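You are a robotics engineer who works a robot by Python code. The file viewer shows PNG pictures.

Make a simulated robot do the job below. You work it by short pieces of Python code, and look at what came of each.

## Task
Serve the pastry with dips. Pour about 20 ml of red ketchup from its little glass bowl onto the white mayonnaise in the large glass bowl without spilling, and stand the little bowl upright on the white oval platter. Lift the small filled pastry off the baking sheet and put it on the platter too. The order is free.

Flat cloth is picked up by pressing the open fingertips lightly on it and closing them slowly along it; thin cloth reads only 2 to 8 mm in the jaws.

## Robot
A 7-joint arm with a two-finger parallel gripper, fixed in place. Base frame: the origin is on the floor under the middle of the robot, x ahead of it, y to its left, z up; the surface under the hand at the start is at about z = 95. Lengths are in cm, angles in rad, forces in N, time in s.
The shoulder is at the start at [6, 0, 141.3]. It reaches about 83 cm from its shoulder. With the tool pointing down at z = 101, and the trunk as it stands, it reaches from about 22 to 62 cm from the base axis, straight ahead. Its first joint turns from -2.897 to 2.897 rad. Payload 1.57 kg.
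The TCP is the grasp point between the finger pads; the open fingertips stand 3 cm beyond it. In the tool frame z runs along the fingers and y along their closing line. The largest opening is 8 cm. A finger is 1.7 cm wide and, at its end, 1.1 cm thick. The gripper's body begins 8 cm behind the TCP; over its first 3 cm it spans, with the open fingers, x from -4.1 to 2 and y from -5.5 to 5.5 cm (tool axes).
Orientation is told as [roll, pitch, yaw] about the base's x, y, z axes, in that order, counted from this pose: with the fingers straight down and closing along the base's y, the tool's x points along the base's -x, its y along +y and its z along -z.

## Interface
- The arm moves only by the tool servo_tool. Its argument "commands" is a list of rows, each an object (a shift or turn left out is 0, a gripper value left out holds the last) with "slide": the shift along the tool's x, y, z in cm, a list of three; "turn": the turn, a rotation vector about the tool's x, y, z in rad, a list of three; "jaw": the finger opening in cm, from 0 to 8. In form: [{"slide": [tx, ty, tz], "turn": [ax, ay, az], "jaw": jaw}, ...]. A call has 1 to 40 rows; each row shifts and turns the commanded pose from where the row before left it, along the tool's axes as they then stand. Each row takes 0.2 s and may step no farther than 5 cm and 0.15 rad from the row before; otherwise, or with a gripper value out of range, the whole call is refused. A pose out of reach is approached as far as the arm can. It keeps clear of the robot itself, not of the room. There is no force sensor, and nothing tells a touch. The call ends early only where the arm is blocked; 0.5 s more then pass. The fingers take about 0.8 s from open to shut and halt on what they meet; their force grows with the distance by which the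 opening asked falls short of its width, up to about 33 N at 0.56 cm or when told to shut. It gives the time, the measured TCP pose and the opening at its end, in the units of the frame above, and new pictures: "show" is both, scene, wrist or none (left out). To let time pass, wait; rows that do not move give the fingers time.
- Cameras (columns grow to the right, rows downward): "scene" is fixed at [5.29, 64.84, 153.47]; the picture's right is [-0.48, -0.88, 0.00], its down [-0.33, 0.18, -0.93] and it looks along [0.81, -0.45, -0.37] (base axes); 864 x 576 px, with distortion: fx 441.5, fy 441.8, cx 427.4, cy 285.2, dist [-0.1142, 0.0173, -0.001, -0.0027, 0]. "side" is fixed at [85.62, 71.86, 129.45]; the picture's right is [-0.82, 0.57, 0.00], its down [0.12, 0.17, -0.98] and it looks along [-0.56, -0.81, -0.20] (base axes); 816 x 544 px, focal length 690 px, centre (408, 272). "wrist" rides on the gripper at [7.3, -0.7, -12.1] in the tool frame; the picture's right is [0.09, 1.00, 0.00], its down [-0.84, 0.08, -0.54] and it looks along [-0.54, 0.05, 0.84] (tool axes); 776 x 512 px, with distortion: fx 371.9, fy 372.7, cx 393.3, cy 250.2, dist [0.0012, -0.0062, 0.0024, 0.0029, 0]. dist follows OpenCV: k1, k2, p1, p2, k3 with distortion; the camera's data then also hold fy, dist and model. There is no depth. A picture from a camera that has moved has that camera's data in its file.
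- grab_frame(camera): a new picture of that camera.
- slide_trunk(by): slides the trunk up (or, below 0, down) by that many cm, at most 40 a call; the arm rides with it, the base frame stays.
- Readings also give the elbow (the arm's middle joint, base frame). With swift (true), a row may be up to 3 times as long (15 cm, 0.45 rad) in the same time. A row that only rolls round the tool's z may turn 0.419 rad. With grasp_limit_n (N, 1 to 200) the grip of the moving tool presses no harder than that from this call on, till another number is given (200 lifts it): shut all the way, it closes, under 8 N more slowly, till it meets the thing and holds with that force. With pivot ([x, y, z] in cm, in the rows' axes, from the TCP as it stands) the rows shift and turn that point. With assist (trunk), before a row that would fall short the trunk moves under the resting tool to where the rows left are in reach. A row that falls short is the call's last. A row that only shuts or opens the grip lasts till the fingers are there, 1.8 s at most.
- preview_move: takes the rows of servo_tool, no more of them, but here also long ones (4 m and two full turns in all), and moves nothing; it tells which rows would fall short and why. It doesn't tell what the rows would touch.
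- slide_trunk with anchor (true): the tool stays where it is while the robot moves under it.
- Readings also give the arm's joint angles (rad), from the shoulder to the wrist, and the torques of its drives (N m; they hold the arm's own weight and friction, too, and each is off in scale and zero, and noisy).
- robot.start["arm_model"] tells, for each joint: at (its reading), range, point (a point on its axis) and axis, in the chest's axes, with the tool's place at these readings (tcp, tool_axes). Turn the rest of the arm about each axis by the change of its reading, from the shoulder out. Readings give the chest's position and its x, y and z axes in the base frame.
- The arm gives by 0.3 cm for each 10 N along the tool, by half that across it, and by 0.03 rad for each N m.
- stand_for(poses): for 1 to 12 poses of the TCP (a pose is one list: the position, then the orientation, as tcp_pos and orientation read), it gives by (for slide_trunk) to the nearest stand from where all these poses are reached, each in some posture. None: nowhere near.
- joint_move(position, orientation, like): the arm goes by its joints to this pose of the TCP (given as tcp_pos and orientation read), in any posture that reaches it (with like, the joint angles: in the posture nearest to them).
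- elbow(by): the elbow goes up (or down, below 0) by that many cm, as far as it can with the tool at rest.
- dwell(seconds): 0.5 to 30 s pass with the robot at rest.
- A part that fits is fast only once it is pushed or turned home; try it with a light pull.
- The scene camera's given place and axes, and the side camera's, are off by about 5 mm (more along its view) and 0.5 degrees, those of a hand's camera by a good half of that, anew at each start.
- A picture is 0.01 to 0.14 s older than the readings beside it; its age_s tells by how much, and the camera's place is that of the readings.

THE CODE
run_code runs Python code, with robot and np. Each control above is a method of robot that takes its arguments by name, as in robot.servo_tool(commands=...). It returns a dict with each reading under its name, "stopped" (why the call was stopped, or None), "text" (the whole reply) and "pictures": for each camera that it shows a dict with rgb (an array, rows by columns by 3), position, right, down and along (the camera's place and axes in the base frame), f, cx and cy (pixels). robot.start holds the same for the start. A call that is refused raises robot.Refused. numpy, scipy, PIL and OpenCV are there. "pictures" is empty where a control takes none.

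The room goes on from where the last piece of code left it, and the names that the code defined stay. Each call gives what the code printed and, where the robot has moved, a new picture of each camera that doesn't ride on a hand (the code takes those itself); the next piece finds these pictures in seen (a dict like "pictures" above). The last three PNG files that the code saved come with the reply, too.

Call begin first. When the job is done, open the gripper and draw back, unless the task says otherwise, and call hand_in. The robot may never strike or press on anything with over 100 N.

Request:
begin()

```text
The code runs in /workdir/runs/start0.
time: 0.0
tcp_pos: [27.39, 25.27, 134.89]
orientation: [0.0, 0.0, 0.001]
opening: 8.01
joint angles: [0.098, 1.607, -1.056, 2.03, 1.85, -2.011, 2.004]
joint torques: [0.29, 11.37, 4.04, -1.1, -0.03, -0.05, -0.01]
elbow: [36.09, -0.28, 144.2]
trunk travel left (down, up): [-78.8, 20.2]
chest position: [0.02, 0.01, 141.24]
chest axes: [[1.0, 0.0, 0.0], [0.0, 1.0, 0.0], [0.0, 0.0, 1.0]]
at 0 s; pictures: scene, side
```

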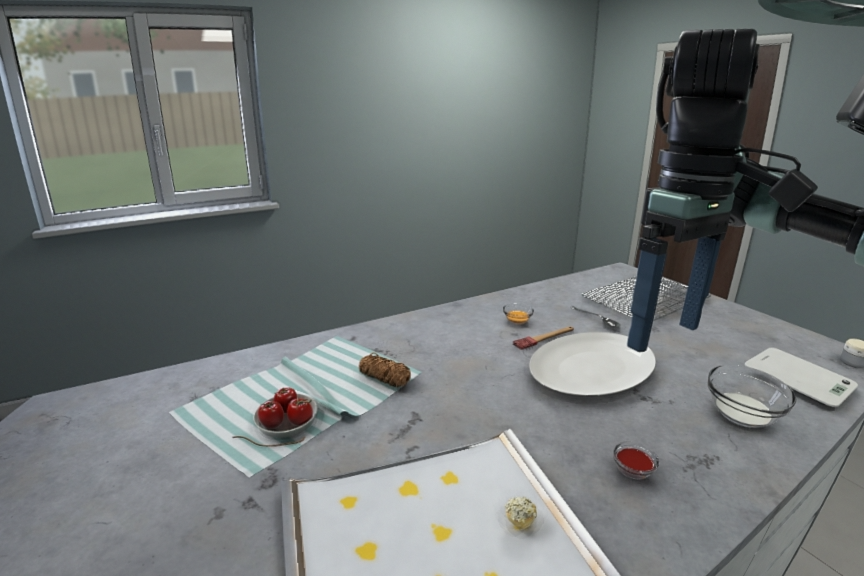

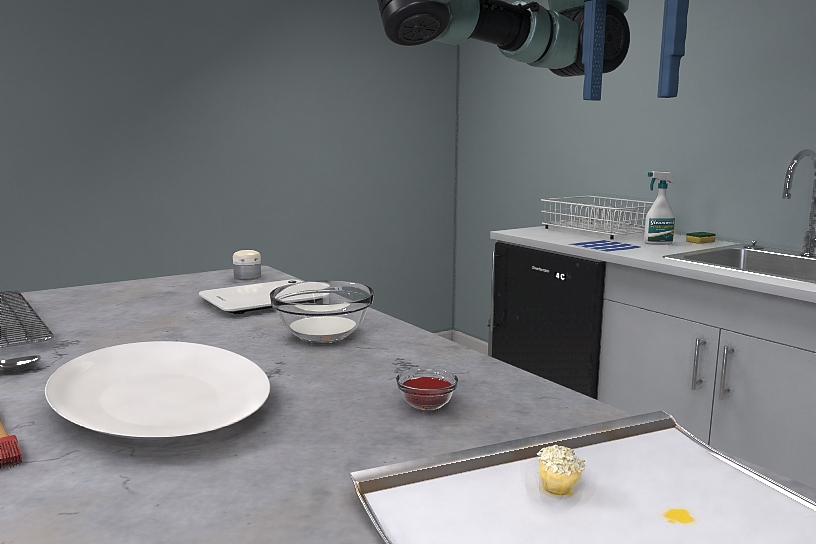

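```python
import json, os
from PIL import Image
s=robot.start
for k,v in s.items():
    if k!='pictures': print(k, ':', v)
for k,p in s['pictures'].items():
    print(k,{a:b for a,b in p.items() if a!='rgb'})
r=robot.grab_frame(camera='wrist')
print(r.keys())
for k,p in r['pictures'].items():
    print(k,{a:b for a,b in p.items() if a!='rgb'})
    Image.fromarray(p['rgb']).save('w0.png')
print(os.listdir('.'))
```

```text
stopped : None
text : time: 0.0
tcp_pos: [27.39, 25.27, 134.89]
orientation: [0.0, 0.0, 0.001]
opening: 8.01
joint angles: [0.098, 1.607, -1.056, 2.03, 1.85, -2.011, 2.004]
joint torques: [0.29, 11.37, 4.04, -1.1, -0.03, -0.05, -0.01]
elbow: [36.09, -0.28, 144.2]
trunk travel left (down, up): [-78.8, 20.2]
chest position: [0.02, 0.01, 141.24]
chest axes: [[1.0, 0.0, 0.0], [0.0, 1.0, 0.0], [0.0, 0.0, 1.0]]
time : 0.0
tcp_pos : [27.39, 25.27, 134.89]
orientation : [0.0, 0.0, 0.001]
opening : 8.01
joint angles : [0.098, 1.607, -1.056, 2.03, 1.85, -2.011, 2.004]
joint torques : [0.29, 11.37, 4.04, -1.1, -0.03, -0.05, -0.01]
elbow : [36.09, -0.28, 144.2]
trunk travel left (down, up) : [-78.8, 20.2]
chest position : [0.02, 0.01, 141.24]
chest axes : [[1.0, 0.0, 0.0], [0.0, 1.0, 0.0], [0.0, 0.0, 1.0]]
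arm_model : {'at': [0.09739, 1.60658, -1.05627, 2.02912, 1.8504, -2.0101, 2.00399], 'range': [[-2.86234, 2.86234], [-1.15192, 2.16421], [-2.56563, 2.56563], [0.03491, 2.56563], [-2.86234, 2.86234], [-2.00713, 2.00713], [-3.00197, 3.00197]], 'point': [[6.0, 0.0, 9.0], [6.0, 0.0, 0.0], [14.95, -0.87, 0.32], [36.04, -0.29, 2.56], [35.18, 8.49, 7.4], [27.43, 25.25, 16.07], [27.43, 25.25, 9.07]], 'axis': [[0.0, 0.0, -1.0], [-0.0972, -0.9953, 0.0], [0.9946, -0.0972, 0.0358], [-0.0789, -0.4868, 0.87], [-0.3798, 0.8215, 0.4253], [0.9077, 0.4197, 0.0], [0.0, 0.0, -1.0]], 'slides': [False, False, False, False, False, False, False], 'tcp': [27.43, 25.25, -6.43], 'tool_axes': [[-1.0, 0.0001, 0.0], [0.0001, 1.0, 0.0], [0.0, 0.0, -1.0]]}
scene {'position': array([  5.29,  64.84, 153.47]), 'right': array([-0.4838, -0.8752,  0.    ]), 'down': array([-0.3257,  0.18  , -0.9282]), 'along': array([ 0.8123, -0.449 , -0.3721]), 'f': 441.5, 'cx': 427.4, 'cy': 285.2, 'fy': 441.8, 'dist': array([-0.1142,  0.0173, -0.001 , -0.0027,  0.    ]), 'model': 'radial', 'age_s': 0.055}
wrist {'position': array([ 20.12,  24.59, 146.93]), 'right': array([-0.093 ,  0.9957,  0.002 ]), 'down': array([0.8373, 0.0771, 0.5413]), 'along': array([ 0.5387,  0.052 , -0.8409]), 'f': 371.9, 'cx': 393.3, 'cy': 250.2, 'fy': 372.7, 'dist': array([ 0.0012, -0.0062,  0.0024,  0.0029,  0.    ]), 'model': 'radial', 'age_s': 0.029}
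side {'position': array([ 85.62,  71.86, 129.45]), 'right': array([-0.8224,  0.569 ,  0.    ]), 'down': array([ 0.1164,  0.1682, -0.9789]), 'along': array([-0.5569, -0.805 , -0.2046]), 'f': 690.5, 'cx': 408.0, 'cy': 272.0, 'age_s': 0.025}
dict_keys(['stopped', 'text', 'taken', 'pictures'])
wrist {'position': array([ 20.12,  24.59, 146.93]), 'right': array([-0.093 ,  0.9957,  0.002 ]), 'down': array([0.8373, 0.0771, 0.5413]), 'along': array([ 0.5387,  0.052 , -0.8409]), 'f': 371.9, 'cx': 393.3, 'cy': 250.2, 'fy': 372.7, 'dist': array([ 0.0012, -0.0062,  0.0024,  0.0029,  0.    ]), 'model': 'radial', 'age_s': 0.029}
['now.json', '.link', '.new', '.mark', '.shown', 'printed.txt', 'w0.png', 'pics']
at 0 s; pictures: w0.png
```

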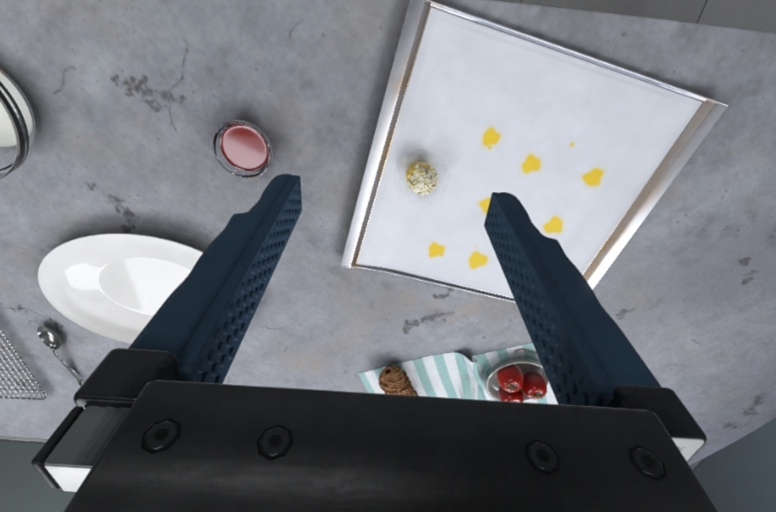

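```python
import cv2
from scipy.spatial.transform import Rotation as Rot
from scipy.optimize import least_squares
def Kof(p): return np.array([[p['f'],0,p['cx']],[0,p.get('fy',p['f']),p['cy']],[0,0,1.]])
def Dof(p): return np.array(p.get('dist',np.zeros(5)),float)
def Rof(p):
    M=np.array([p['right'],p['down'],p['along']],float)
    U,_,Vt=np.linalg.svd(M); return U@Vt
def ray(p,u,v):
    x=cv2.undistortPointsIter(np.array([[[u,v]]],float),Kof(p),Dof(p),None,None,(cv2.TERM_CRITERIA_COUNT|cv2.TERM_CRITERIA_EPS,50,1e-9))[0,0]
    d=Rof(p).T@np.array([x[0],x[1],1.]); return np.array(p['position'],float), d/np.linalg.norm(d)
def onz(p,u,v,z):
    o,d=ray(p,u,v); return o+d*(z-o[2])/d[2]
def proj(p,X):
    X=np.atleast_2d(np.array(X,float)); c=(X-np.array(p['position']))@Rof(p).T
    return cv2.projectPoints(c,np.zeros(3),np.zeros(3),Kof(p),Dof(p))[0][:,0,:]
def tri(obs):
    A=np.zeros((3,3));b=np.zeros(3);rs=[]
    for p,u,v in obs:
        o,d=ray(p,u,v);M=np.eye(3)-np.outer(d,d);A+=M;b+=M@o;rs.append((o,M))
    X=np.linalg.solve(A,b); return X,[round(float(np.linalg.norm(M@(X-o))),2) for o,M in rs]
def crop(p,box,sc,name):
    im=Image.fromarray(p['rgb'] if isinstance(p,dict) else p).crop(box); im=im.resize((int(im.width*sc),int(im.height*sc)),Image.BICUBIC); im.save(name); return im
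S0=s['pictures']['scene'];D0=s['pictures']['side'];W0=s['pictures']['wrist']
np.set_printoptions(precision=2,suppress=True)
print('ketchup',tri([(S0,635.5,459.5),(D0,428,384),(W0,244,147)]))
print('pastry',tri([(S0,521,512),(D0,561,470),(W0,421,177)]))
print('platter',tri([(S0,592,363),(D0,158,388)]))
print('mayo',tri([(S0,744,408),(D0,323,326)]))
print('sheet corner',tri([(S0,510,430),(D0,352,473),(W0,343,266)]))
crop(D0,(360,340,490,430),7,'a.png');crop(D0,(250,260,400,360),6,'b.png');crop(D0,(510,425,620,515),7,'c.png')
```

```text
ketchup (array([37.07,  6.16, 98.19]), [0.25, 0.11, 0.2])
pastry (array([39.21, 30.21, 97.76]), [0.39, 0.28, 0.14])
platter (array([ 64.74, -13.6 ,  97.24]), [0.12, 0.12])
mayo (array([ 34.25, -27.5 ,  97.26]), [0.22, 0.22])
sheet corner (array([55.61, 19.46, 97.45]), [0.3, 0.18, 0.32])
at 0 s; pictures: a.png, b.png, c.png
```

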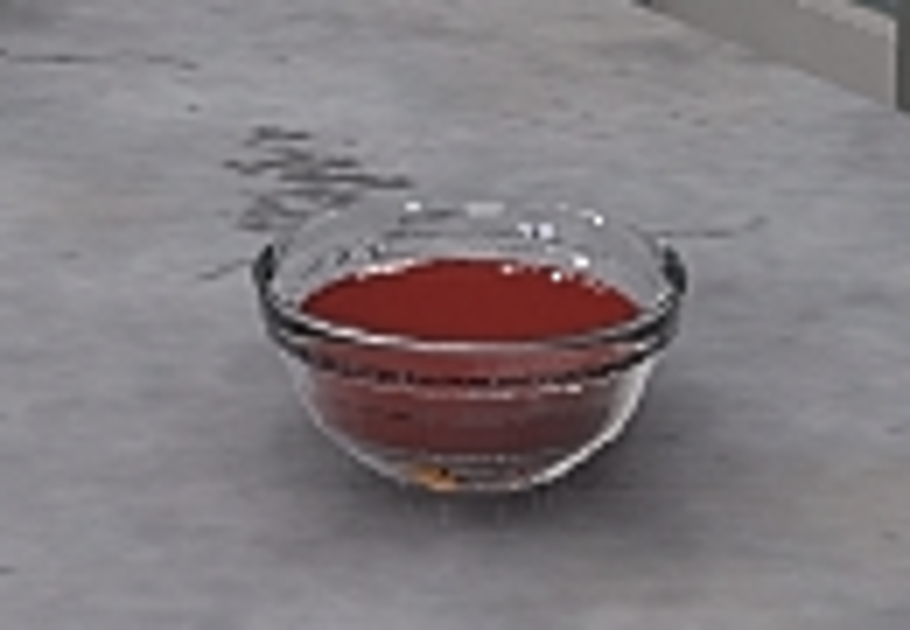

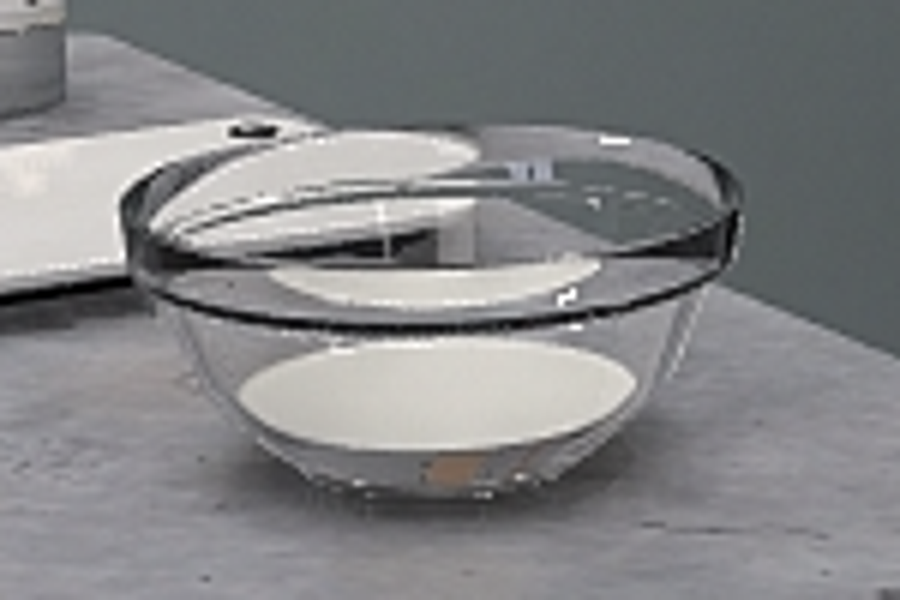

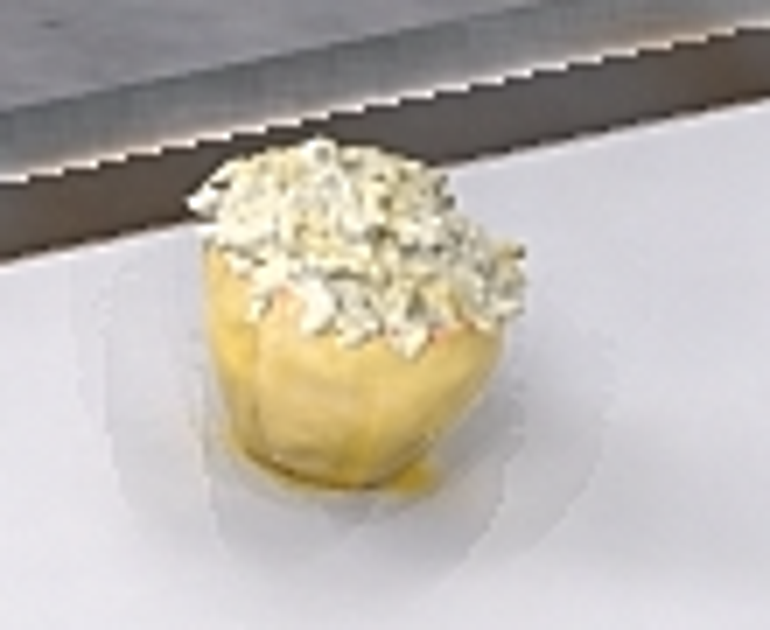

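```python
R0=np.diag([-1.,1,-1])
def Rm(o): return Rot.from_euler('xyz',o).as_matrix()@R0
def ori(R): return Rot.from_matrix(R@R0).as_euler('xyz')
st={'p':np.array(s['tcp_pos'],float),'R':Rm(s['orientation']),'last':s}
def upd(r):
    st['p']=np.array(r['tcp_pos'],float);st['R']=Rm(r['orientation']);st['last']=r
    return r
def brief(r):
    print('t',r['time'],'p',r['tcp_pos'],'o',r['orientation'],'open',r['opening'],'q',r['joint angles'],'elbow',r['elbow'],'chest z',r['chest position'][2],'stopped',r['stopped'])
def rows_from(poses,p=None,R=None):
    p=st['p'] if p is None else p;R=st['R'] if R is None else R;rows=[]
    for P,Q in poses:
        rows.append({'slide':[float(x) for x in R.T@(P-p)],'turn':[float(x) for x in Rot.from_matrix(R.T@Q).as_rotvec()]});p,R=P,Q
    return rows
def line(P,Q=None,step=2.5,astep=0.08,p=None,R=None,ease=True):
    p=st['p'] if p is None else p;R=st['R'] if R is None else R
    P=np.array(P,float);Q=R if Q is None else Q
    rv=Rot.from_matrix(R.T@Q).as_rotvec()
    n=max(np.linalg.norm(P-p)/step,np.linalg.norm(rv)/astep)
    n=max(1,int(np.ceil(n*(1.57 if ease else 1))))
    ts=np.arange(1,n+1)/n
    if ease: ts=(1-np.cos(np.pi*ts))/2
    return [(p+(P-p)*t,R@Rot.from_rotvec(rv*t).as_matrix()) for t in ts]
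def run(poses,jaw=None,show=None,**kw):
    rows=rows_from(poses)
    if jaw is not None: rows[0]['jaw']=jaw
    for i in range(0,len(rows),40):
        a=dict(kw)
        if show and i+40>=len(rows): a['show']=show
        r=upd(robot.servo_tool(commands=rows[i:i+40],**a))
        if r['stopped']: print(r['text']);break
    brief(r);return r
def go(P,Q=None,step=3.5,astep=0.11,jaw=None,show=None,**kw):
    return run(line(P,Q,step,astep),jaw,show,**kw)
def prev(poses):
    r=robot.preview_move(commands=rows_from(poses));print(r['text']);return r
def grab(c='wrist',name=None):
    p=robot.grab_frame(camera=c)['pictures'][c]
    if name: Image.fromarray(p['rgb']).save(name)
    return p
prev([(np.array([37,30,112.]),Rm([0,0,0])),(np.array([37,6,112.]),Rm([0,0,0])),(np.array([34,-27,115.]),Rm([0,0,0])),(np.array([55,-13,115.]),Rm([0,0,0]))])
```

```text
every row is in reach
at 0 s; pictures: scene, side
```

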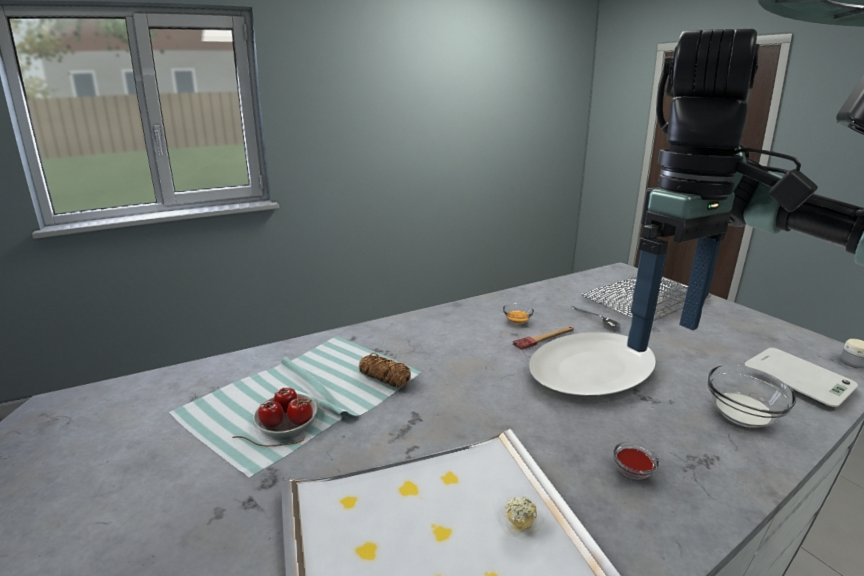

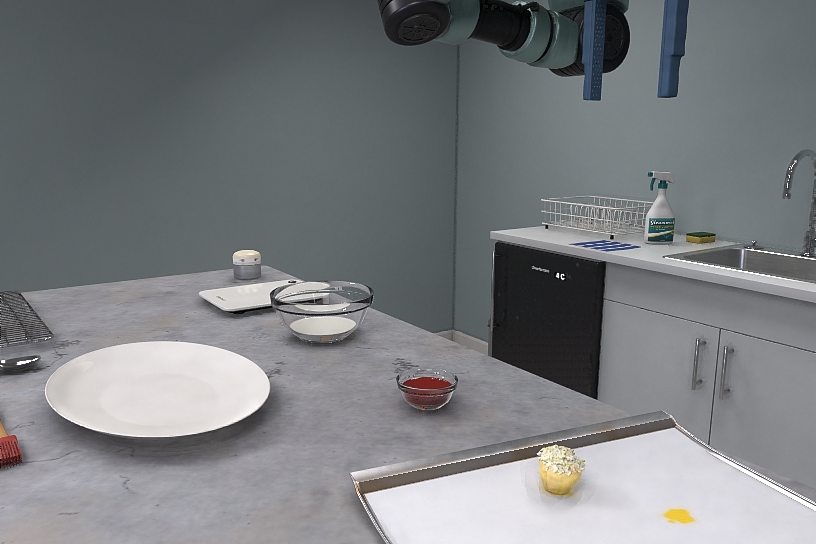

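```python
go([37,30,110],Rm([0,0,0]));Wp1=grab('wrist','a.png')
go([36,6,112],Rm([0,0,0]));Wk1=grab('wrist','b.png')
```

```text
t 3.1 p [37.06, 29.98, 109.89] o [0.0, 0.0, 0.001] open 8.01 q [0.098, 1.428, -1.71, 1.705, 1.41, -1.454, 1.628] elbow [35.86, 0.02, 136.77] chest z 141.14 stopped None
t 5.8 p [35.82, 5.96, 112.1] o [0.0, 0.0, 0.001] open 8.01 q [0.927, 1.545, -1.798, 2.253, 1.405, -1.412, 1.342] elbow [26.21, -22.27, 139.96] chest z 141.39 stopped None
at 6 s; pictures: scene, side, a.png, b.png
```

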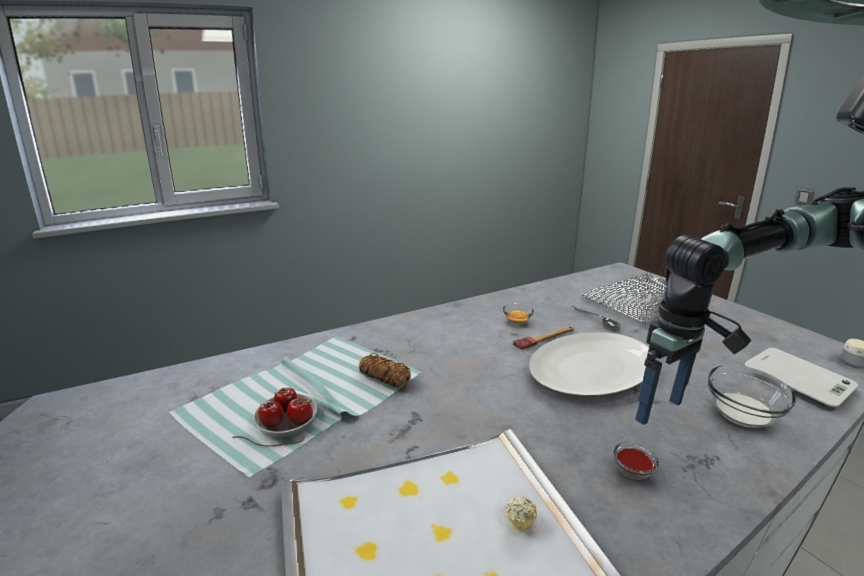

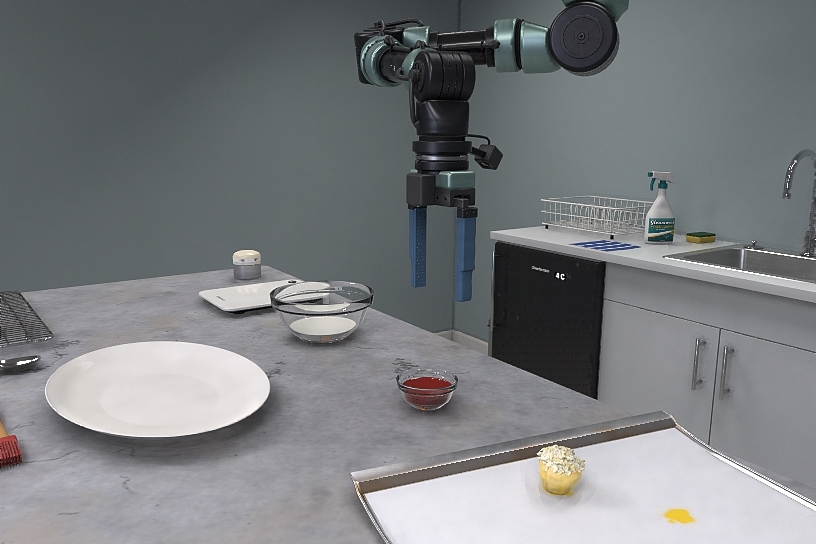

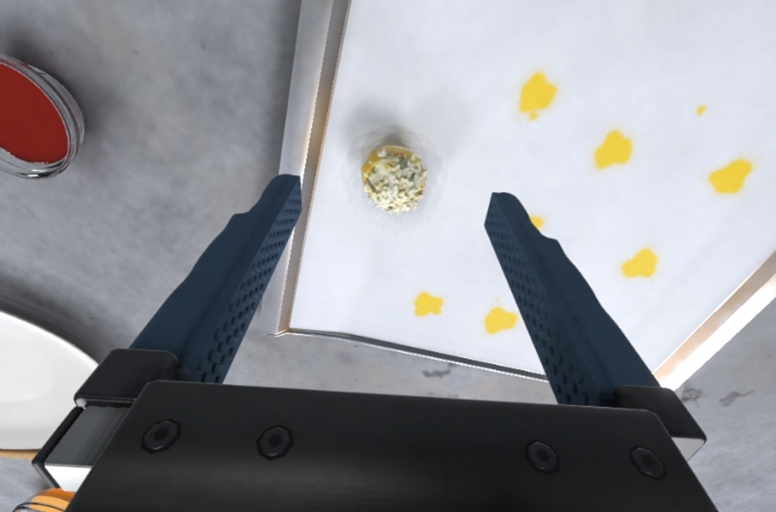

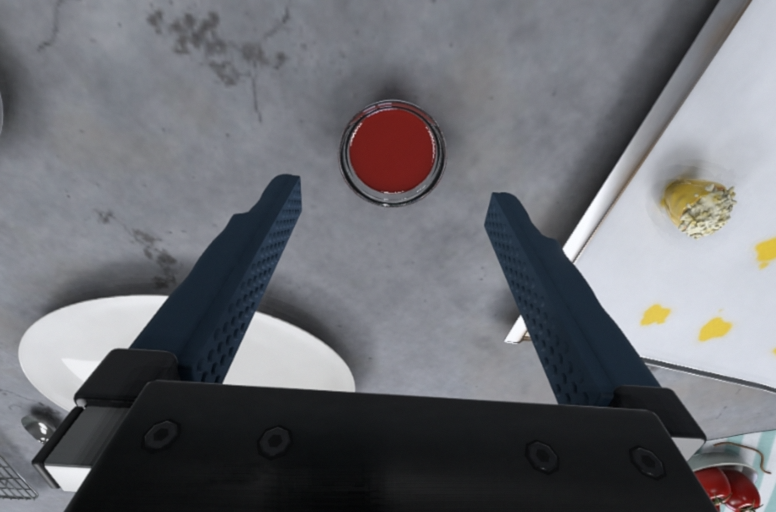

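```python
go([33,-26,116],Rm([0,0,0]));Wm1=grab('wrist','a.png')
go([58,-13,118],Rm([0,0,0]));Wpl1=grab('wrist','b.png')
go([44,6,112],Rm([0,0,0]));Wk2=grab('wrist','c.png')
```

```text
t 9.3 p [33.07, -25.98, 116.05] o [0.0, 0.0, 0.001] open 8.01 q [1.749, 1.698, -1.733, 1.997, 1.623, -1.37, 0.234] elbow [3.99, -30.06, 144.53] chest z 140.97 stopped None
t 12.2 p [58.07, -13.13, 117.96] o [0.0, 0.002, 0.001] open 8.01 q [0.815, 1.602, -1.672, 1.141, 1.641, -1.494, 0.323] elbow [28.44, -19.91, 142.45] chest z 141.91 stopped None
t 14.9 p [44.08, 6.08, 111.9] o [-0.001, -0.004, -0.008] open 8.01 q [0.798, 1.518, -1.787, 1.923, 1.442, -1.388, 1.152] elbow [28.93, -19.54, 140.15] chest z 142.55 stopped None
at 15 s; pictures: scene, side, a.png, b.png, c.png
```

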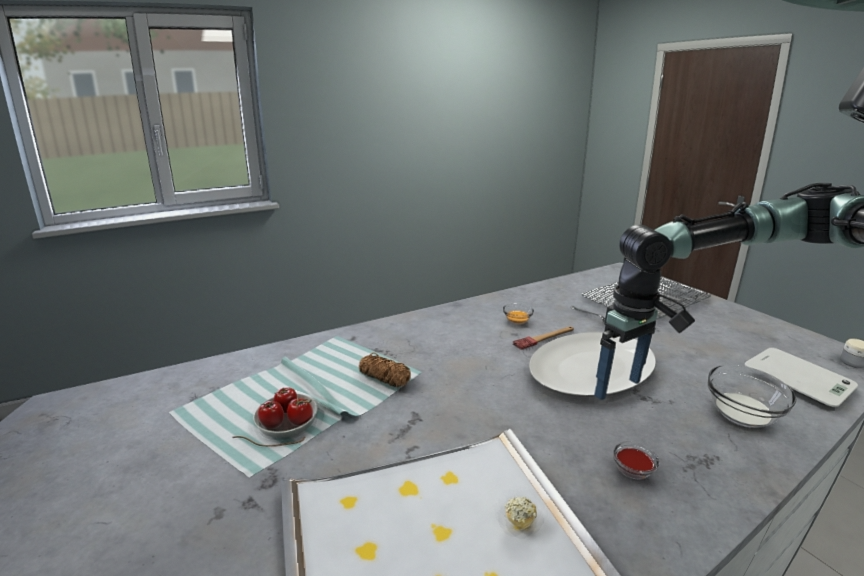

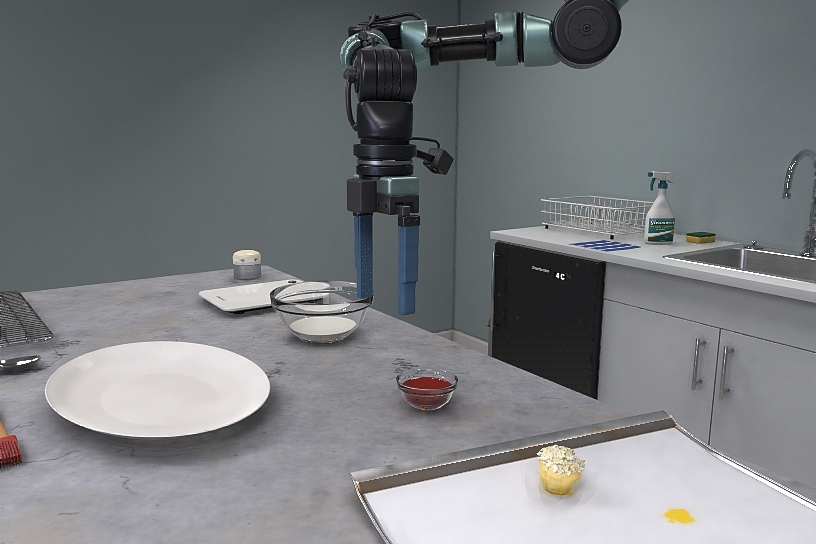

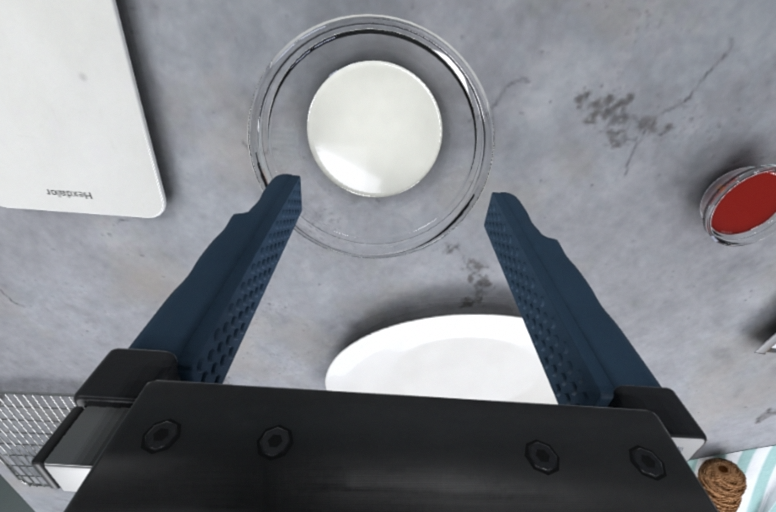

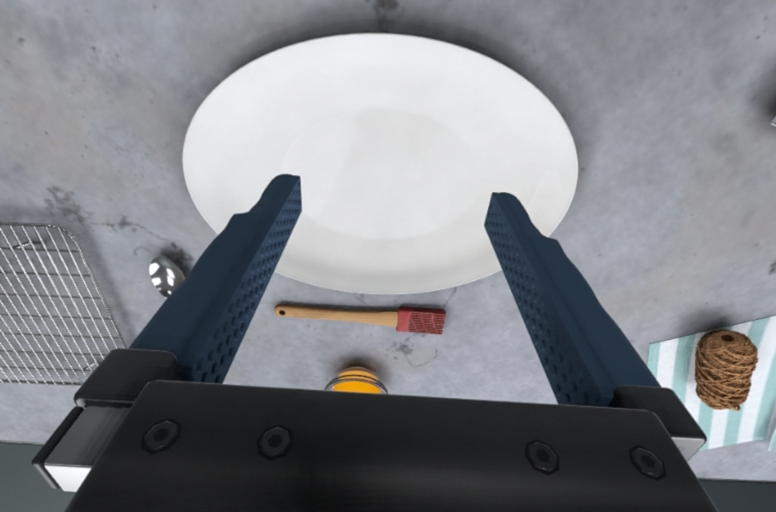

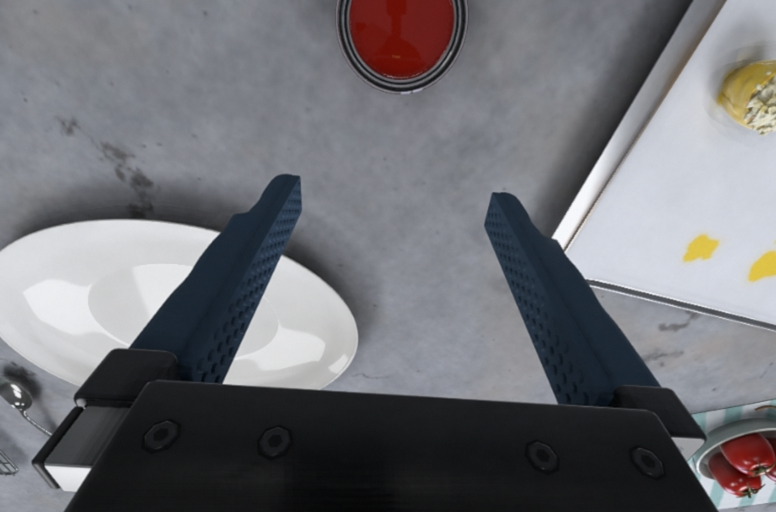

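```python
def grabw(name=None):
    p=grab('wrist',name);p['tp']=st['p'].copy();p['tR']=st['R'].copy();return p
views=[]
tg=[([36.5,6,106.5],[0,0,0]),([36,6,106],[0,0,1.0]),([36,6,106],[0,0,-1.0]),([32,6,104],[0,-0.6,0])]
prev([(np.array(a,float),Rm(b)) for a,b in tg])
for i,(a,b) in enumerate(tg[:3]):
    go(a,Rm(b));upd(robot.dwell(seconds=0.5));views.append(grabw('abc'[i]+'.png'))
```

```text
every row is in reach
t 16.4 p [36.45, 6.0, 106.48] o [0.004, 0.003, 0.0] open 8.01 q [0.899, 1.426, -1.957, 2.149, 1.234, -1.333, 1.318] elbow [26.59, -21.2, 136.99] chest z 142.55 stopped None
t 20.3 p [36.05, 6.02, 106.15] o [0.0, 0.0, 1.003] open 8.01 q [0.848, 1.527, -2.032, 2.154, 1.267, -1.216, 0.368] elbow [27.89, -20.42, 139.81] chest z 142.52 stopped None
t 26.6 p [36.09, 6.08, 105.83] o [-0.004, -0.001, -0.998] open 8.01 q [0.962, 1.253, -1.894, 2.154, 1.127, -1.494, 2.262] elbow [24.33, -21.82, 132.08] chest z 142.47 stopped None
at 27 s; pictures: scene, side, a.png, b.png, c.png
```

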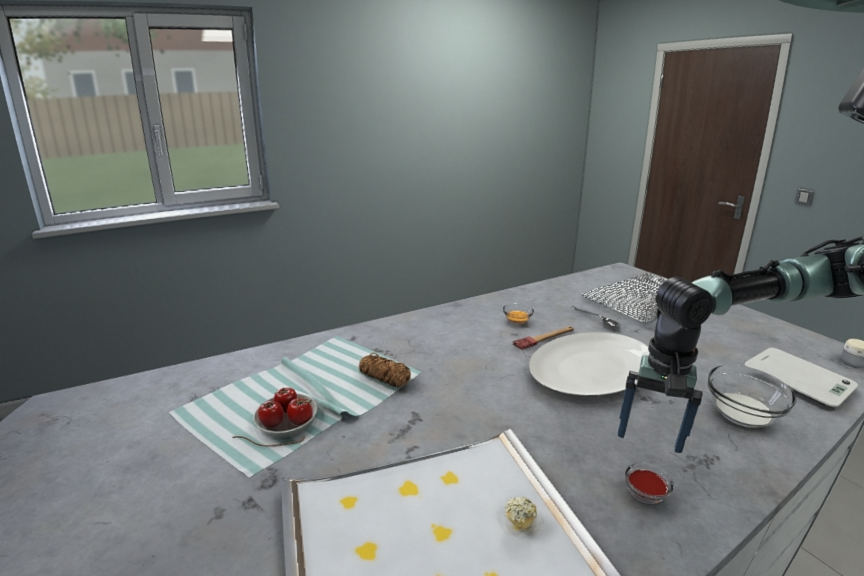

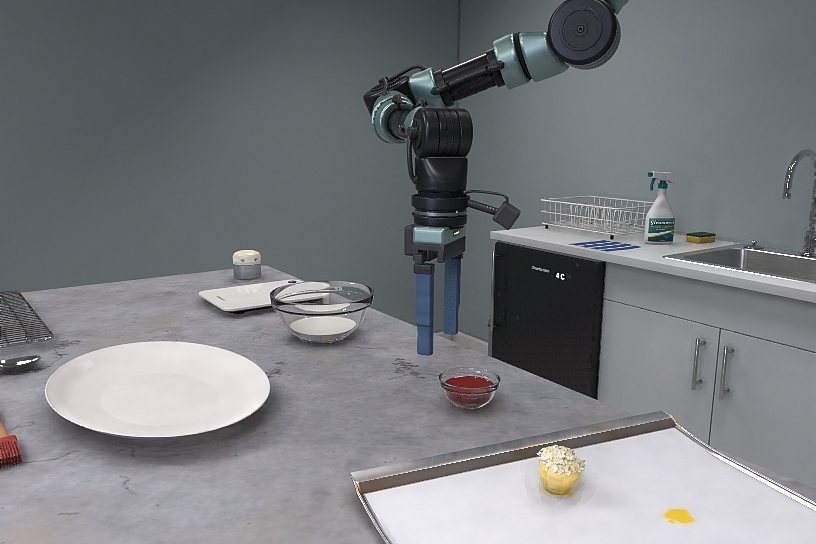

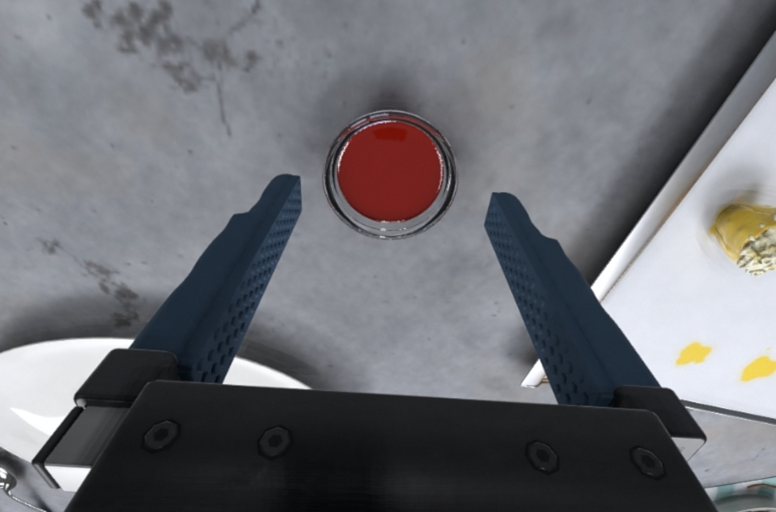

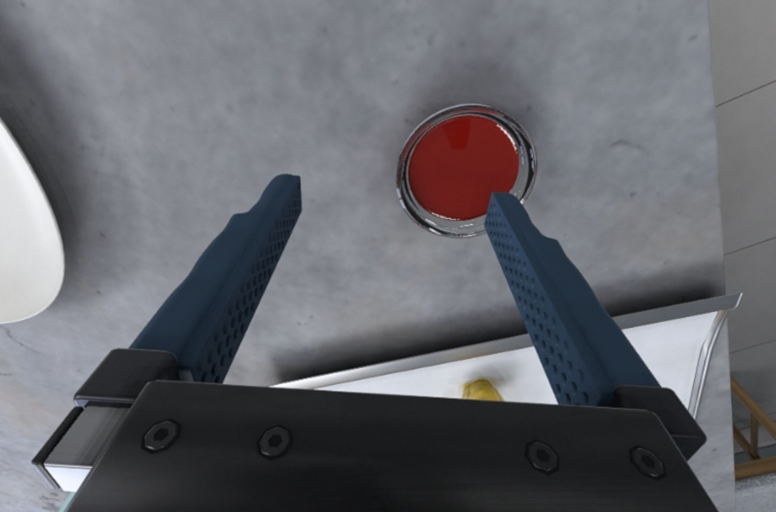

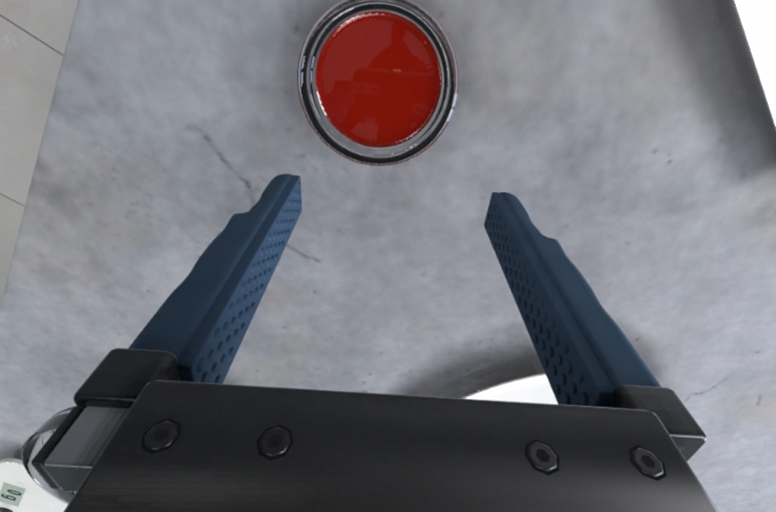

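```python
def redmask(im):
    a=im.astype(float);return ((a[...,0]>1.7*a[...,1])&(a[...,0]>1.7*a[...,2])&(a[...,0]>50)).astype(np.uint8)
def blob(m,near=None):
    n,l,stt,c=cv2.connectedComponentsWithStats(m)
    idx=[i for i in range(1,n) if stt[i,4]>100]
    i=max(idx,key=lambda i:stt[i,4]) if near is None else min(idx,key=lambda i:np.linalg.norm(c[i]-near))
    cs,_=cv2.findContours((l==i).astype(np.uint8),cv2.RETR_EXTERNAL,cv2.CHAIN_APPROX_NONE)
    return max(cs,key=len)[:,0,:].astype(float),c[i]
def circ(P):
    f=lambda x:np.hypot(P[:,0]-x[0],P[:,1]-x[1])-x[2]
    r=least_squares(f,[*P[:,:2].mean(0),3],loss='soft_l1',f_scale=0.03);return r.x,np.median(abs(r.fun))
for nm,p in [('k1',Wk1),('v0',views[0]),('v1',views[1]),('v2',views[2])]:
    c,cc=blob(redmask(p['rgb']))
    P=np.array([onz(p,u,v,98.0) for u,v in c]);print(nm,circ(P))
S1=seen['scene'];D1=seen['side']
print(tri([(S1,648,482.5),(D1,469,382.5)]))
robot.dwell(seconds=2);p=grabw('a.png');c,cc=blob(redmask(p['rgb']));print(circ(np.array([onz(p,u,v,98.0) for u,v in c])))
crop(D1,(380,340,520,430),6,'b.png');crop(S1,(590,420,710,520),6,'c.png')
```

```text
k1 (array([37.24,  5.89,  3.02]), np.float64(0.05507561549997941))
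v0 (array([37.22,  5.93,  3.02]), np.float64(0.049759882977779224))
v1 (array([32.69,  8.04,  3.04]), np.float64(0.04819420634779381))
v2 (array([32.76,  8.81,  3.09]), np.float64(0.020691987743804763))
(array([32.53,  8.51, 98.12]), [0.11, 0.11])
(array([32.77,  8.81,  3.09]), np.float64(0.020313511049790955))
at 29 s; pictures: scene, side, a.png, b.png, c.png
```

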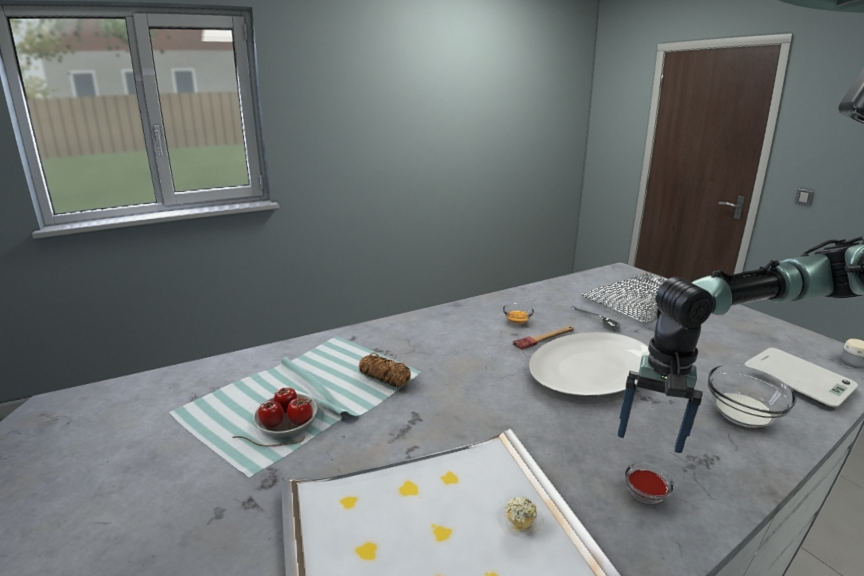

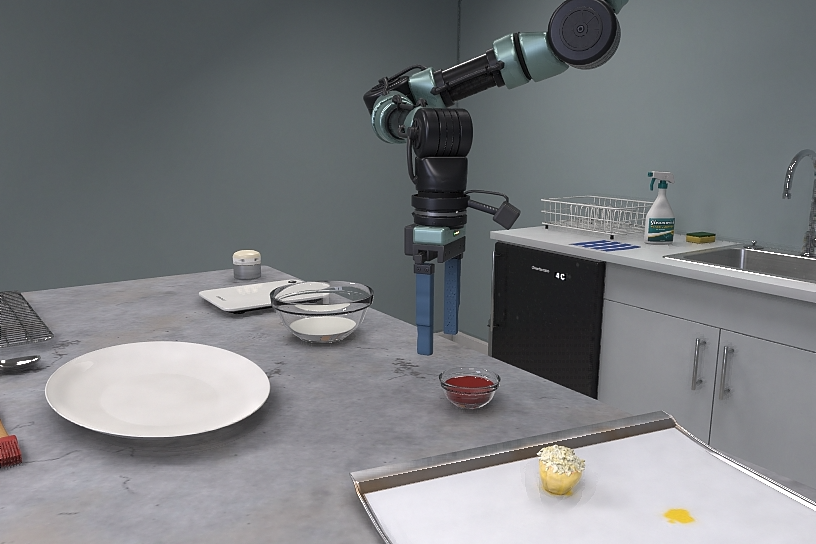

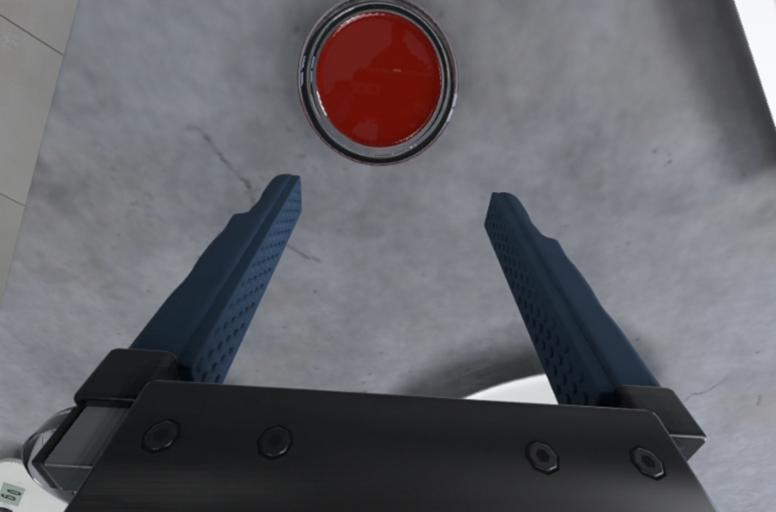

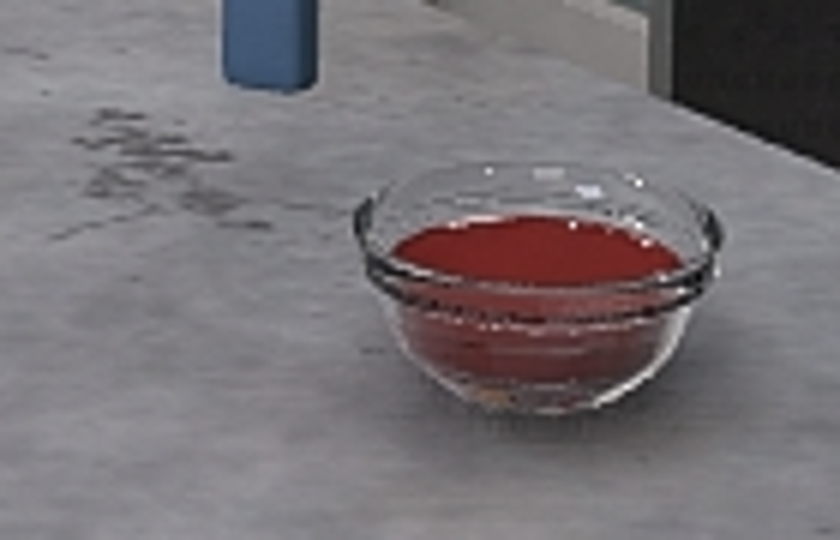

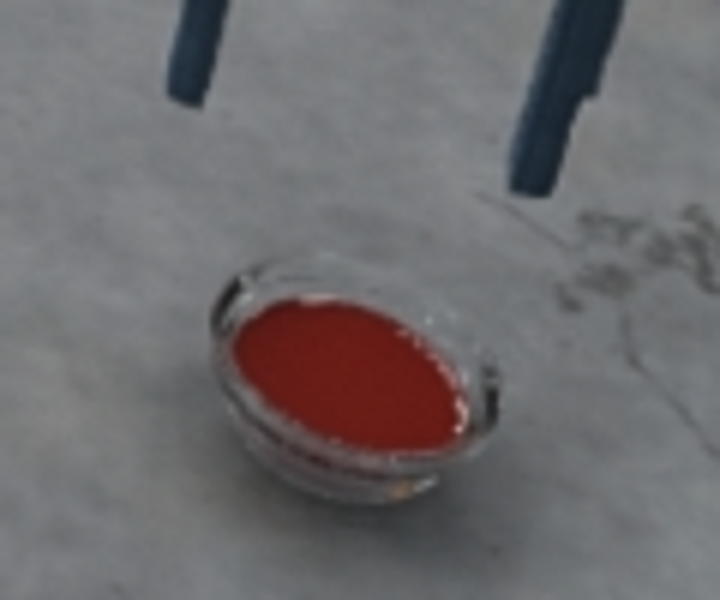

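```python
go([34,8.7,112],Rm([0,0,0]));upd(robot.dwell(seconds=0.5));views.append(grabw())
go([30,8.7,108],Rm([0,-0.5,0]));upd(robot.dwell(seconds=0.5));views.append(grabw('a.png'))
go([38,8.7,110],Rm([0,0.4,0]));upd(robot.dwell(seconds=0.5));views.append(grabw('b.png'))
go([36,6,113],Rm([0,0,0.8]));upd(robot.dwell(seconds=0.5));views.append(grabw('c.png'))
for p in views:
    print(p['tR'].T@(p['position']-p['tp']), (Rof(p)@p['tR']).round(4).ravel())
```

```text
t 32.3 p [34.02, 8.76, 111.94] o [0.0, -0.002, -0.004] open 8.01 q [0.857, 1.454, -1.808, 2.288, 1.323, -1.471, 1.461] elbow [27.51, -20.51, 138.03] chest z 142.5 stopped None
t 34.5 p [31.24, 8.68, 109.21] o [-0.002, -0.344, -0.001] open 8.01 q [0.873, 1.403, -2.093, 2.562, 0.7, -1.515, 1.801] elbow [27.03, -20.88, 135.75] chest z 142.5 stopped None
t 37.4 p [38.04, 8.85, 110.22] o [0.003, 0.403, 0.001] open 8.01 q [0.677, 1.389, -1.777, 1.737, 1.709, -1.59, 1.068] elbow [30.65, -16.01, 136.77] chest z 142.51 stopped None
t 40.9 p [36.06, 6.0, 113.03] o [0.0, -0.003, 0.805] open 8.01 q [0.932, 1.546, -1.778, 2.255, 1.417, -1.422, 0.534] elbow [26.1, -22.32, 140.2] chest z 141.66 stopped None
[  7.27  -0.61 -12.14] [ 0.09  1.    0.   -0.84  0.08 -0.54 -0.54  0.05  0.84]
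[  7.36  -0.66 -12.07] [ 0.09  1.   -0.   -0.84  0.08 -0.54 -0.54  0.05  0.84]
[  7.29  -0.82 -12.28] [ 0.09  1.   -0.   -0.84  0.08 -0.54 -0.54  0.05  0.84]
[  7.49  -0.76 -12.18] [ 0.09  1.   -0.   -0.84  0.08 -0.54 -0.54  0.05  0.84]
[  7.36  -0.79 -12.37] [ 0.09  1.   -0.   -0.84  0.08 -0.54 -0.54  0.05  0.84]
[  7.41  -0.82 -12.11] [ 0.09  1.   -0.   -0.84  0.08 -0.54 -0.54  0.05  0.84]
[  7.41  -0.76 -12.09] [ 0.09  1.    0.   -0.84  0.08 -0.54 -0.54  0.05  0.84]
at 41 s; pictures: scene, side, a.png, b.png, c.png
```

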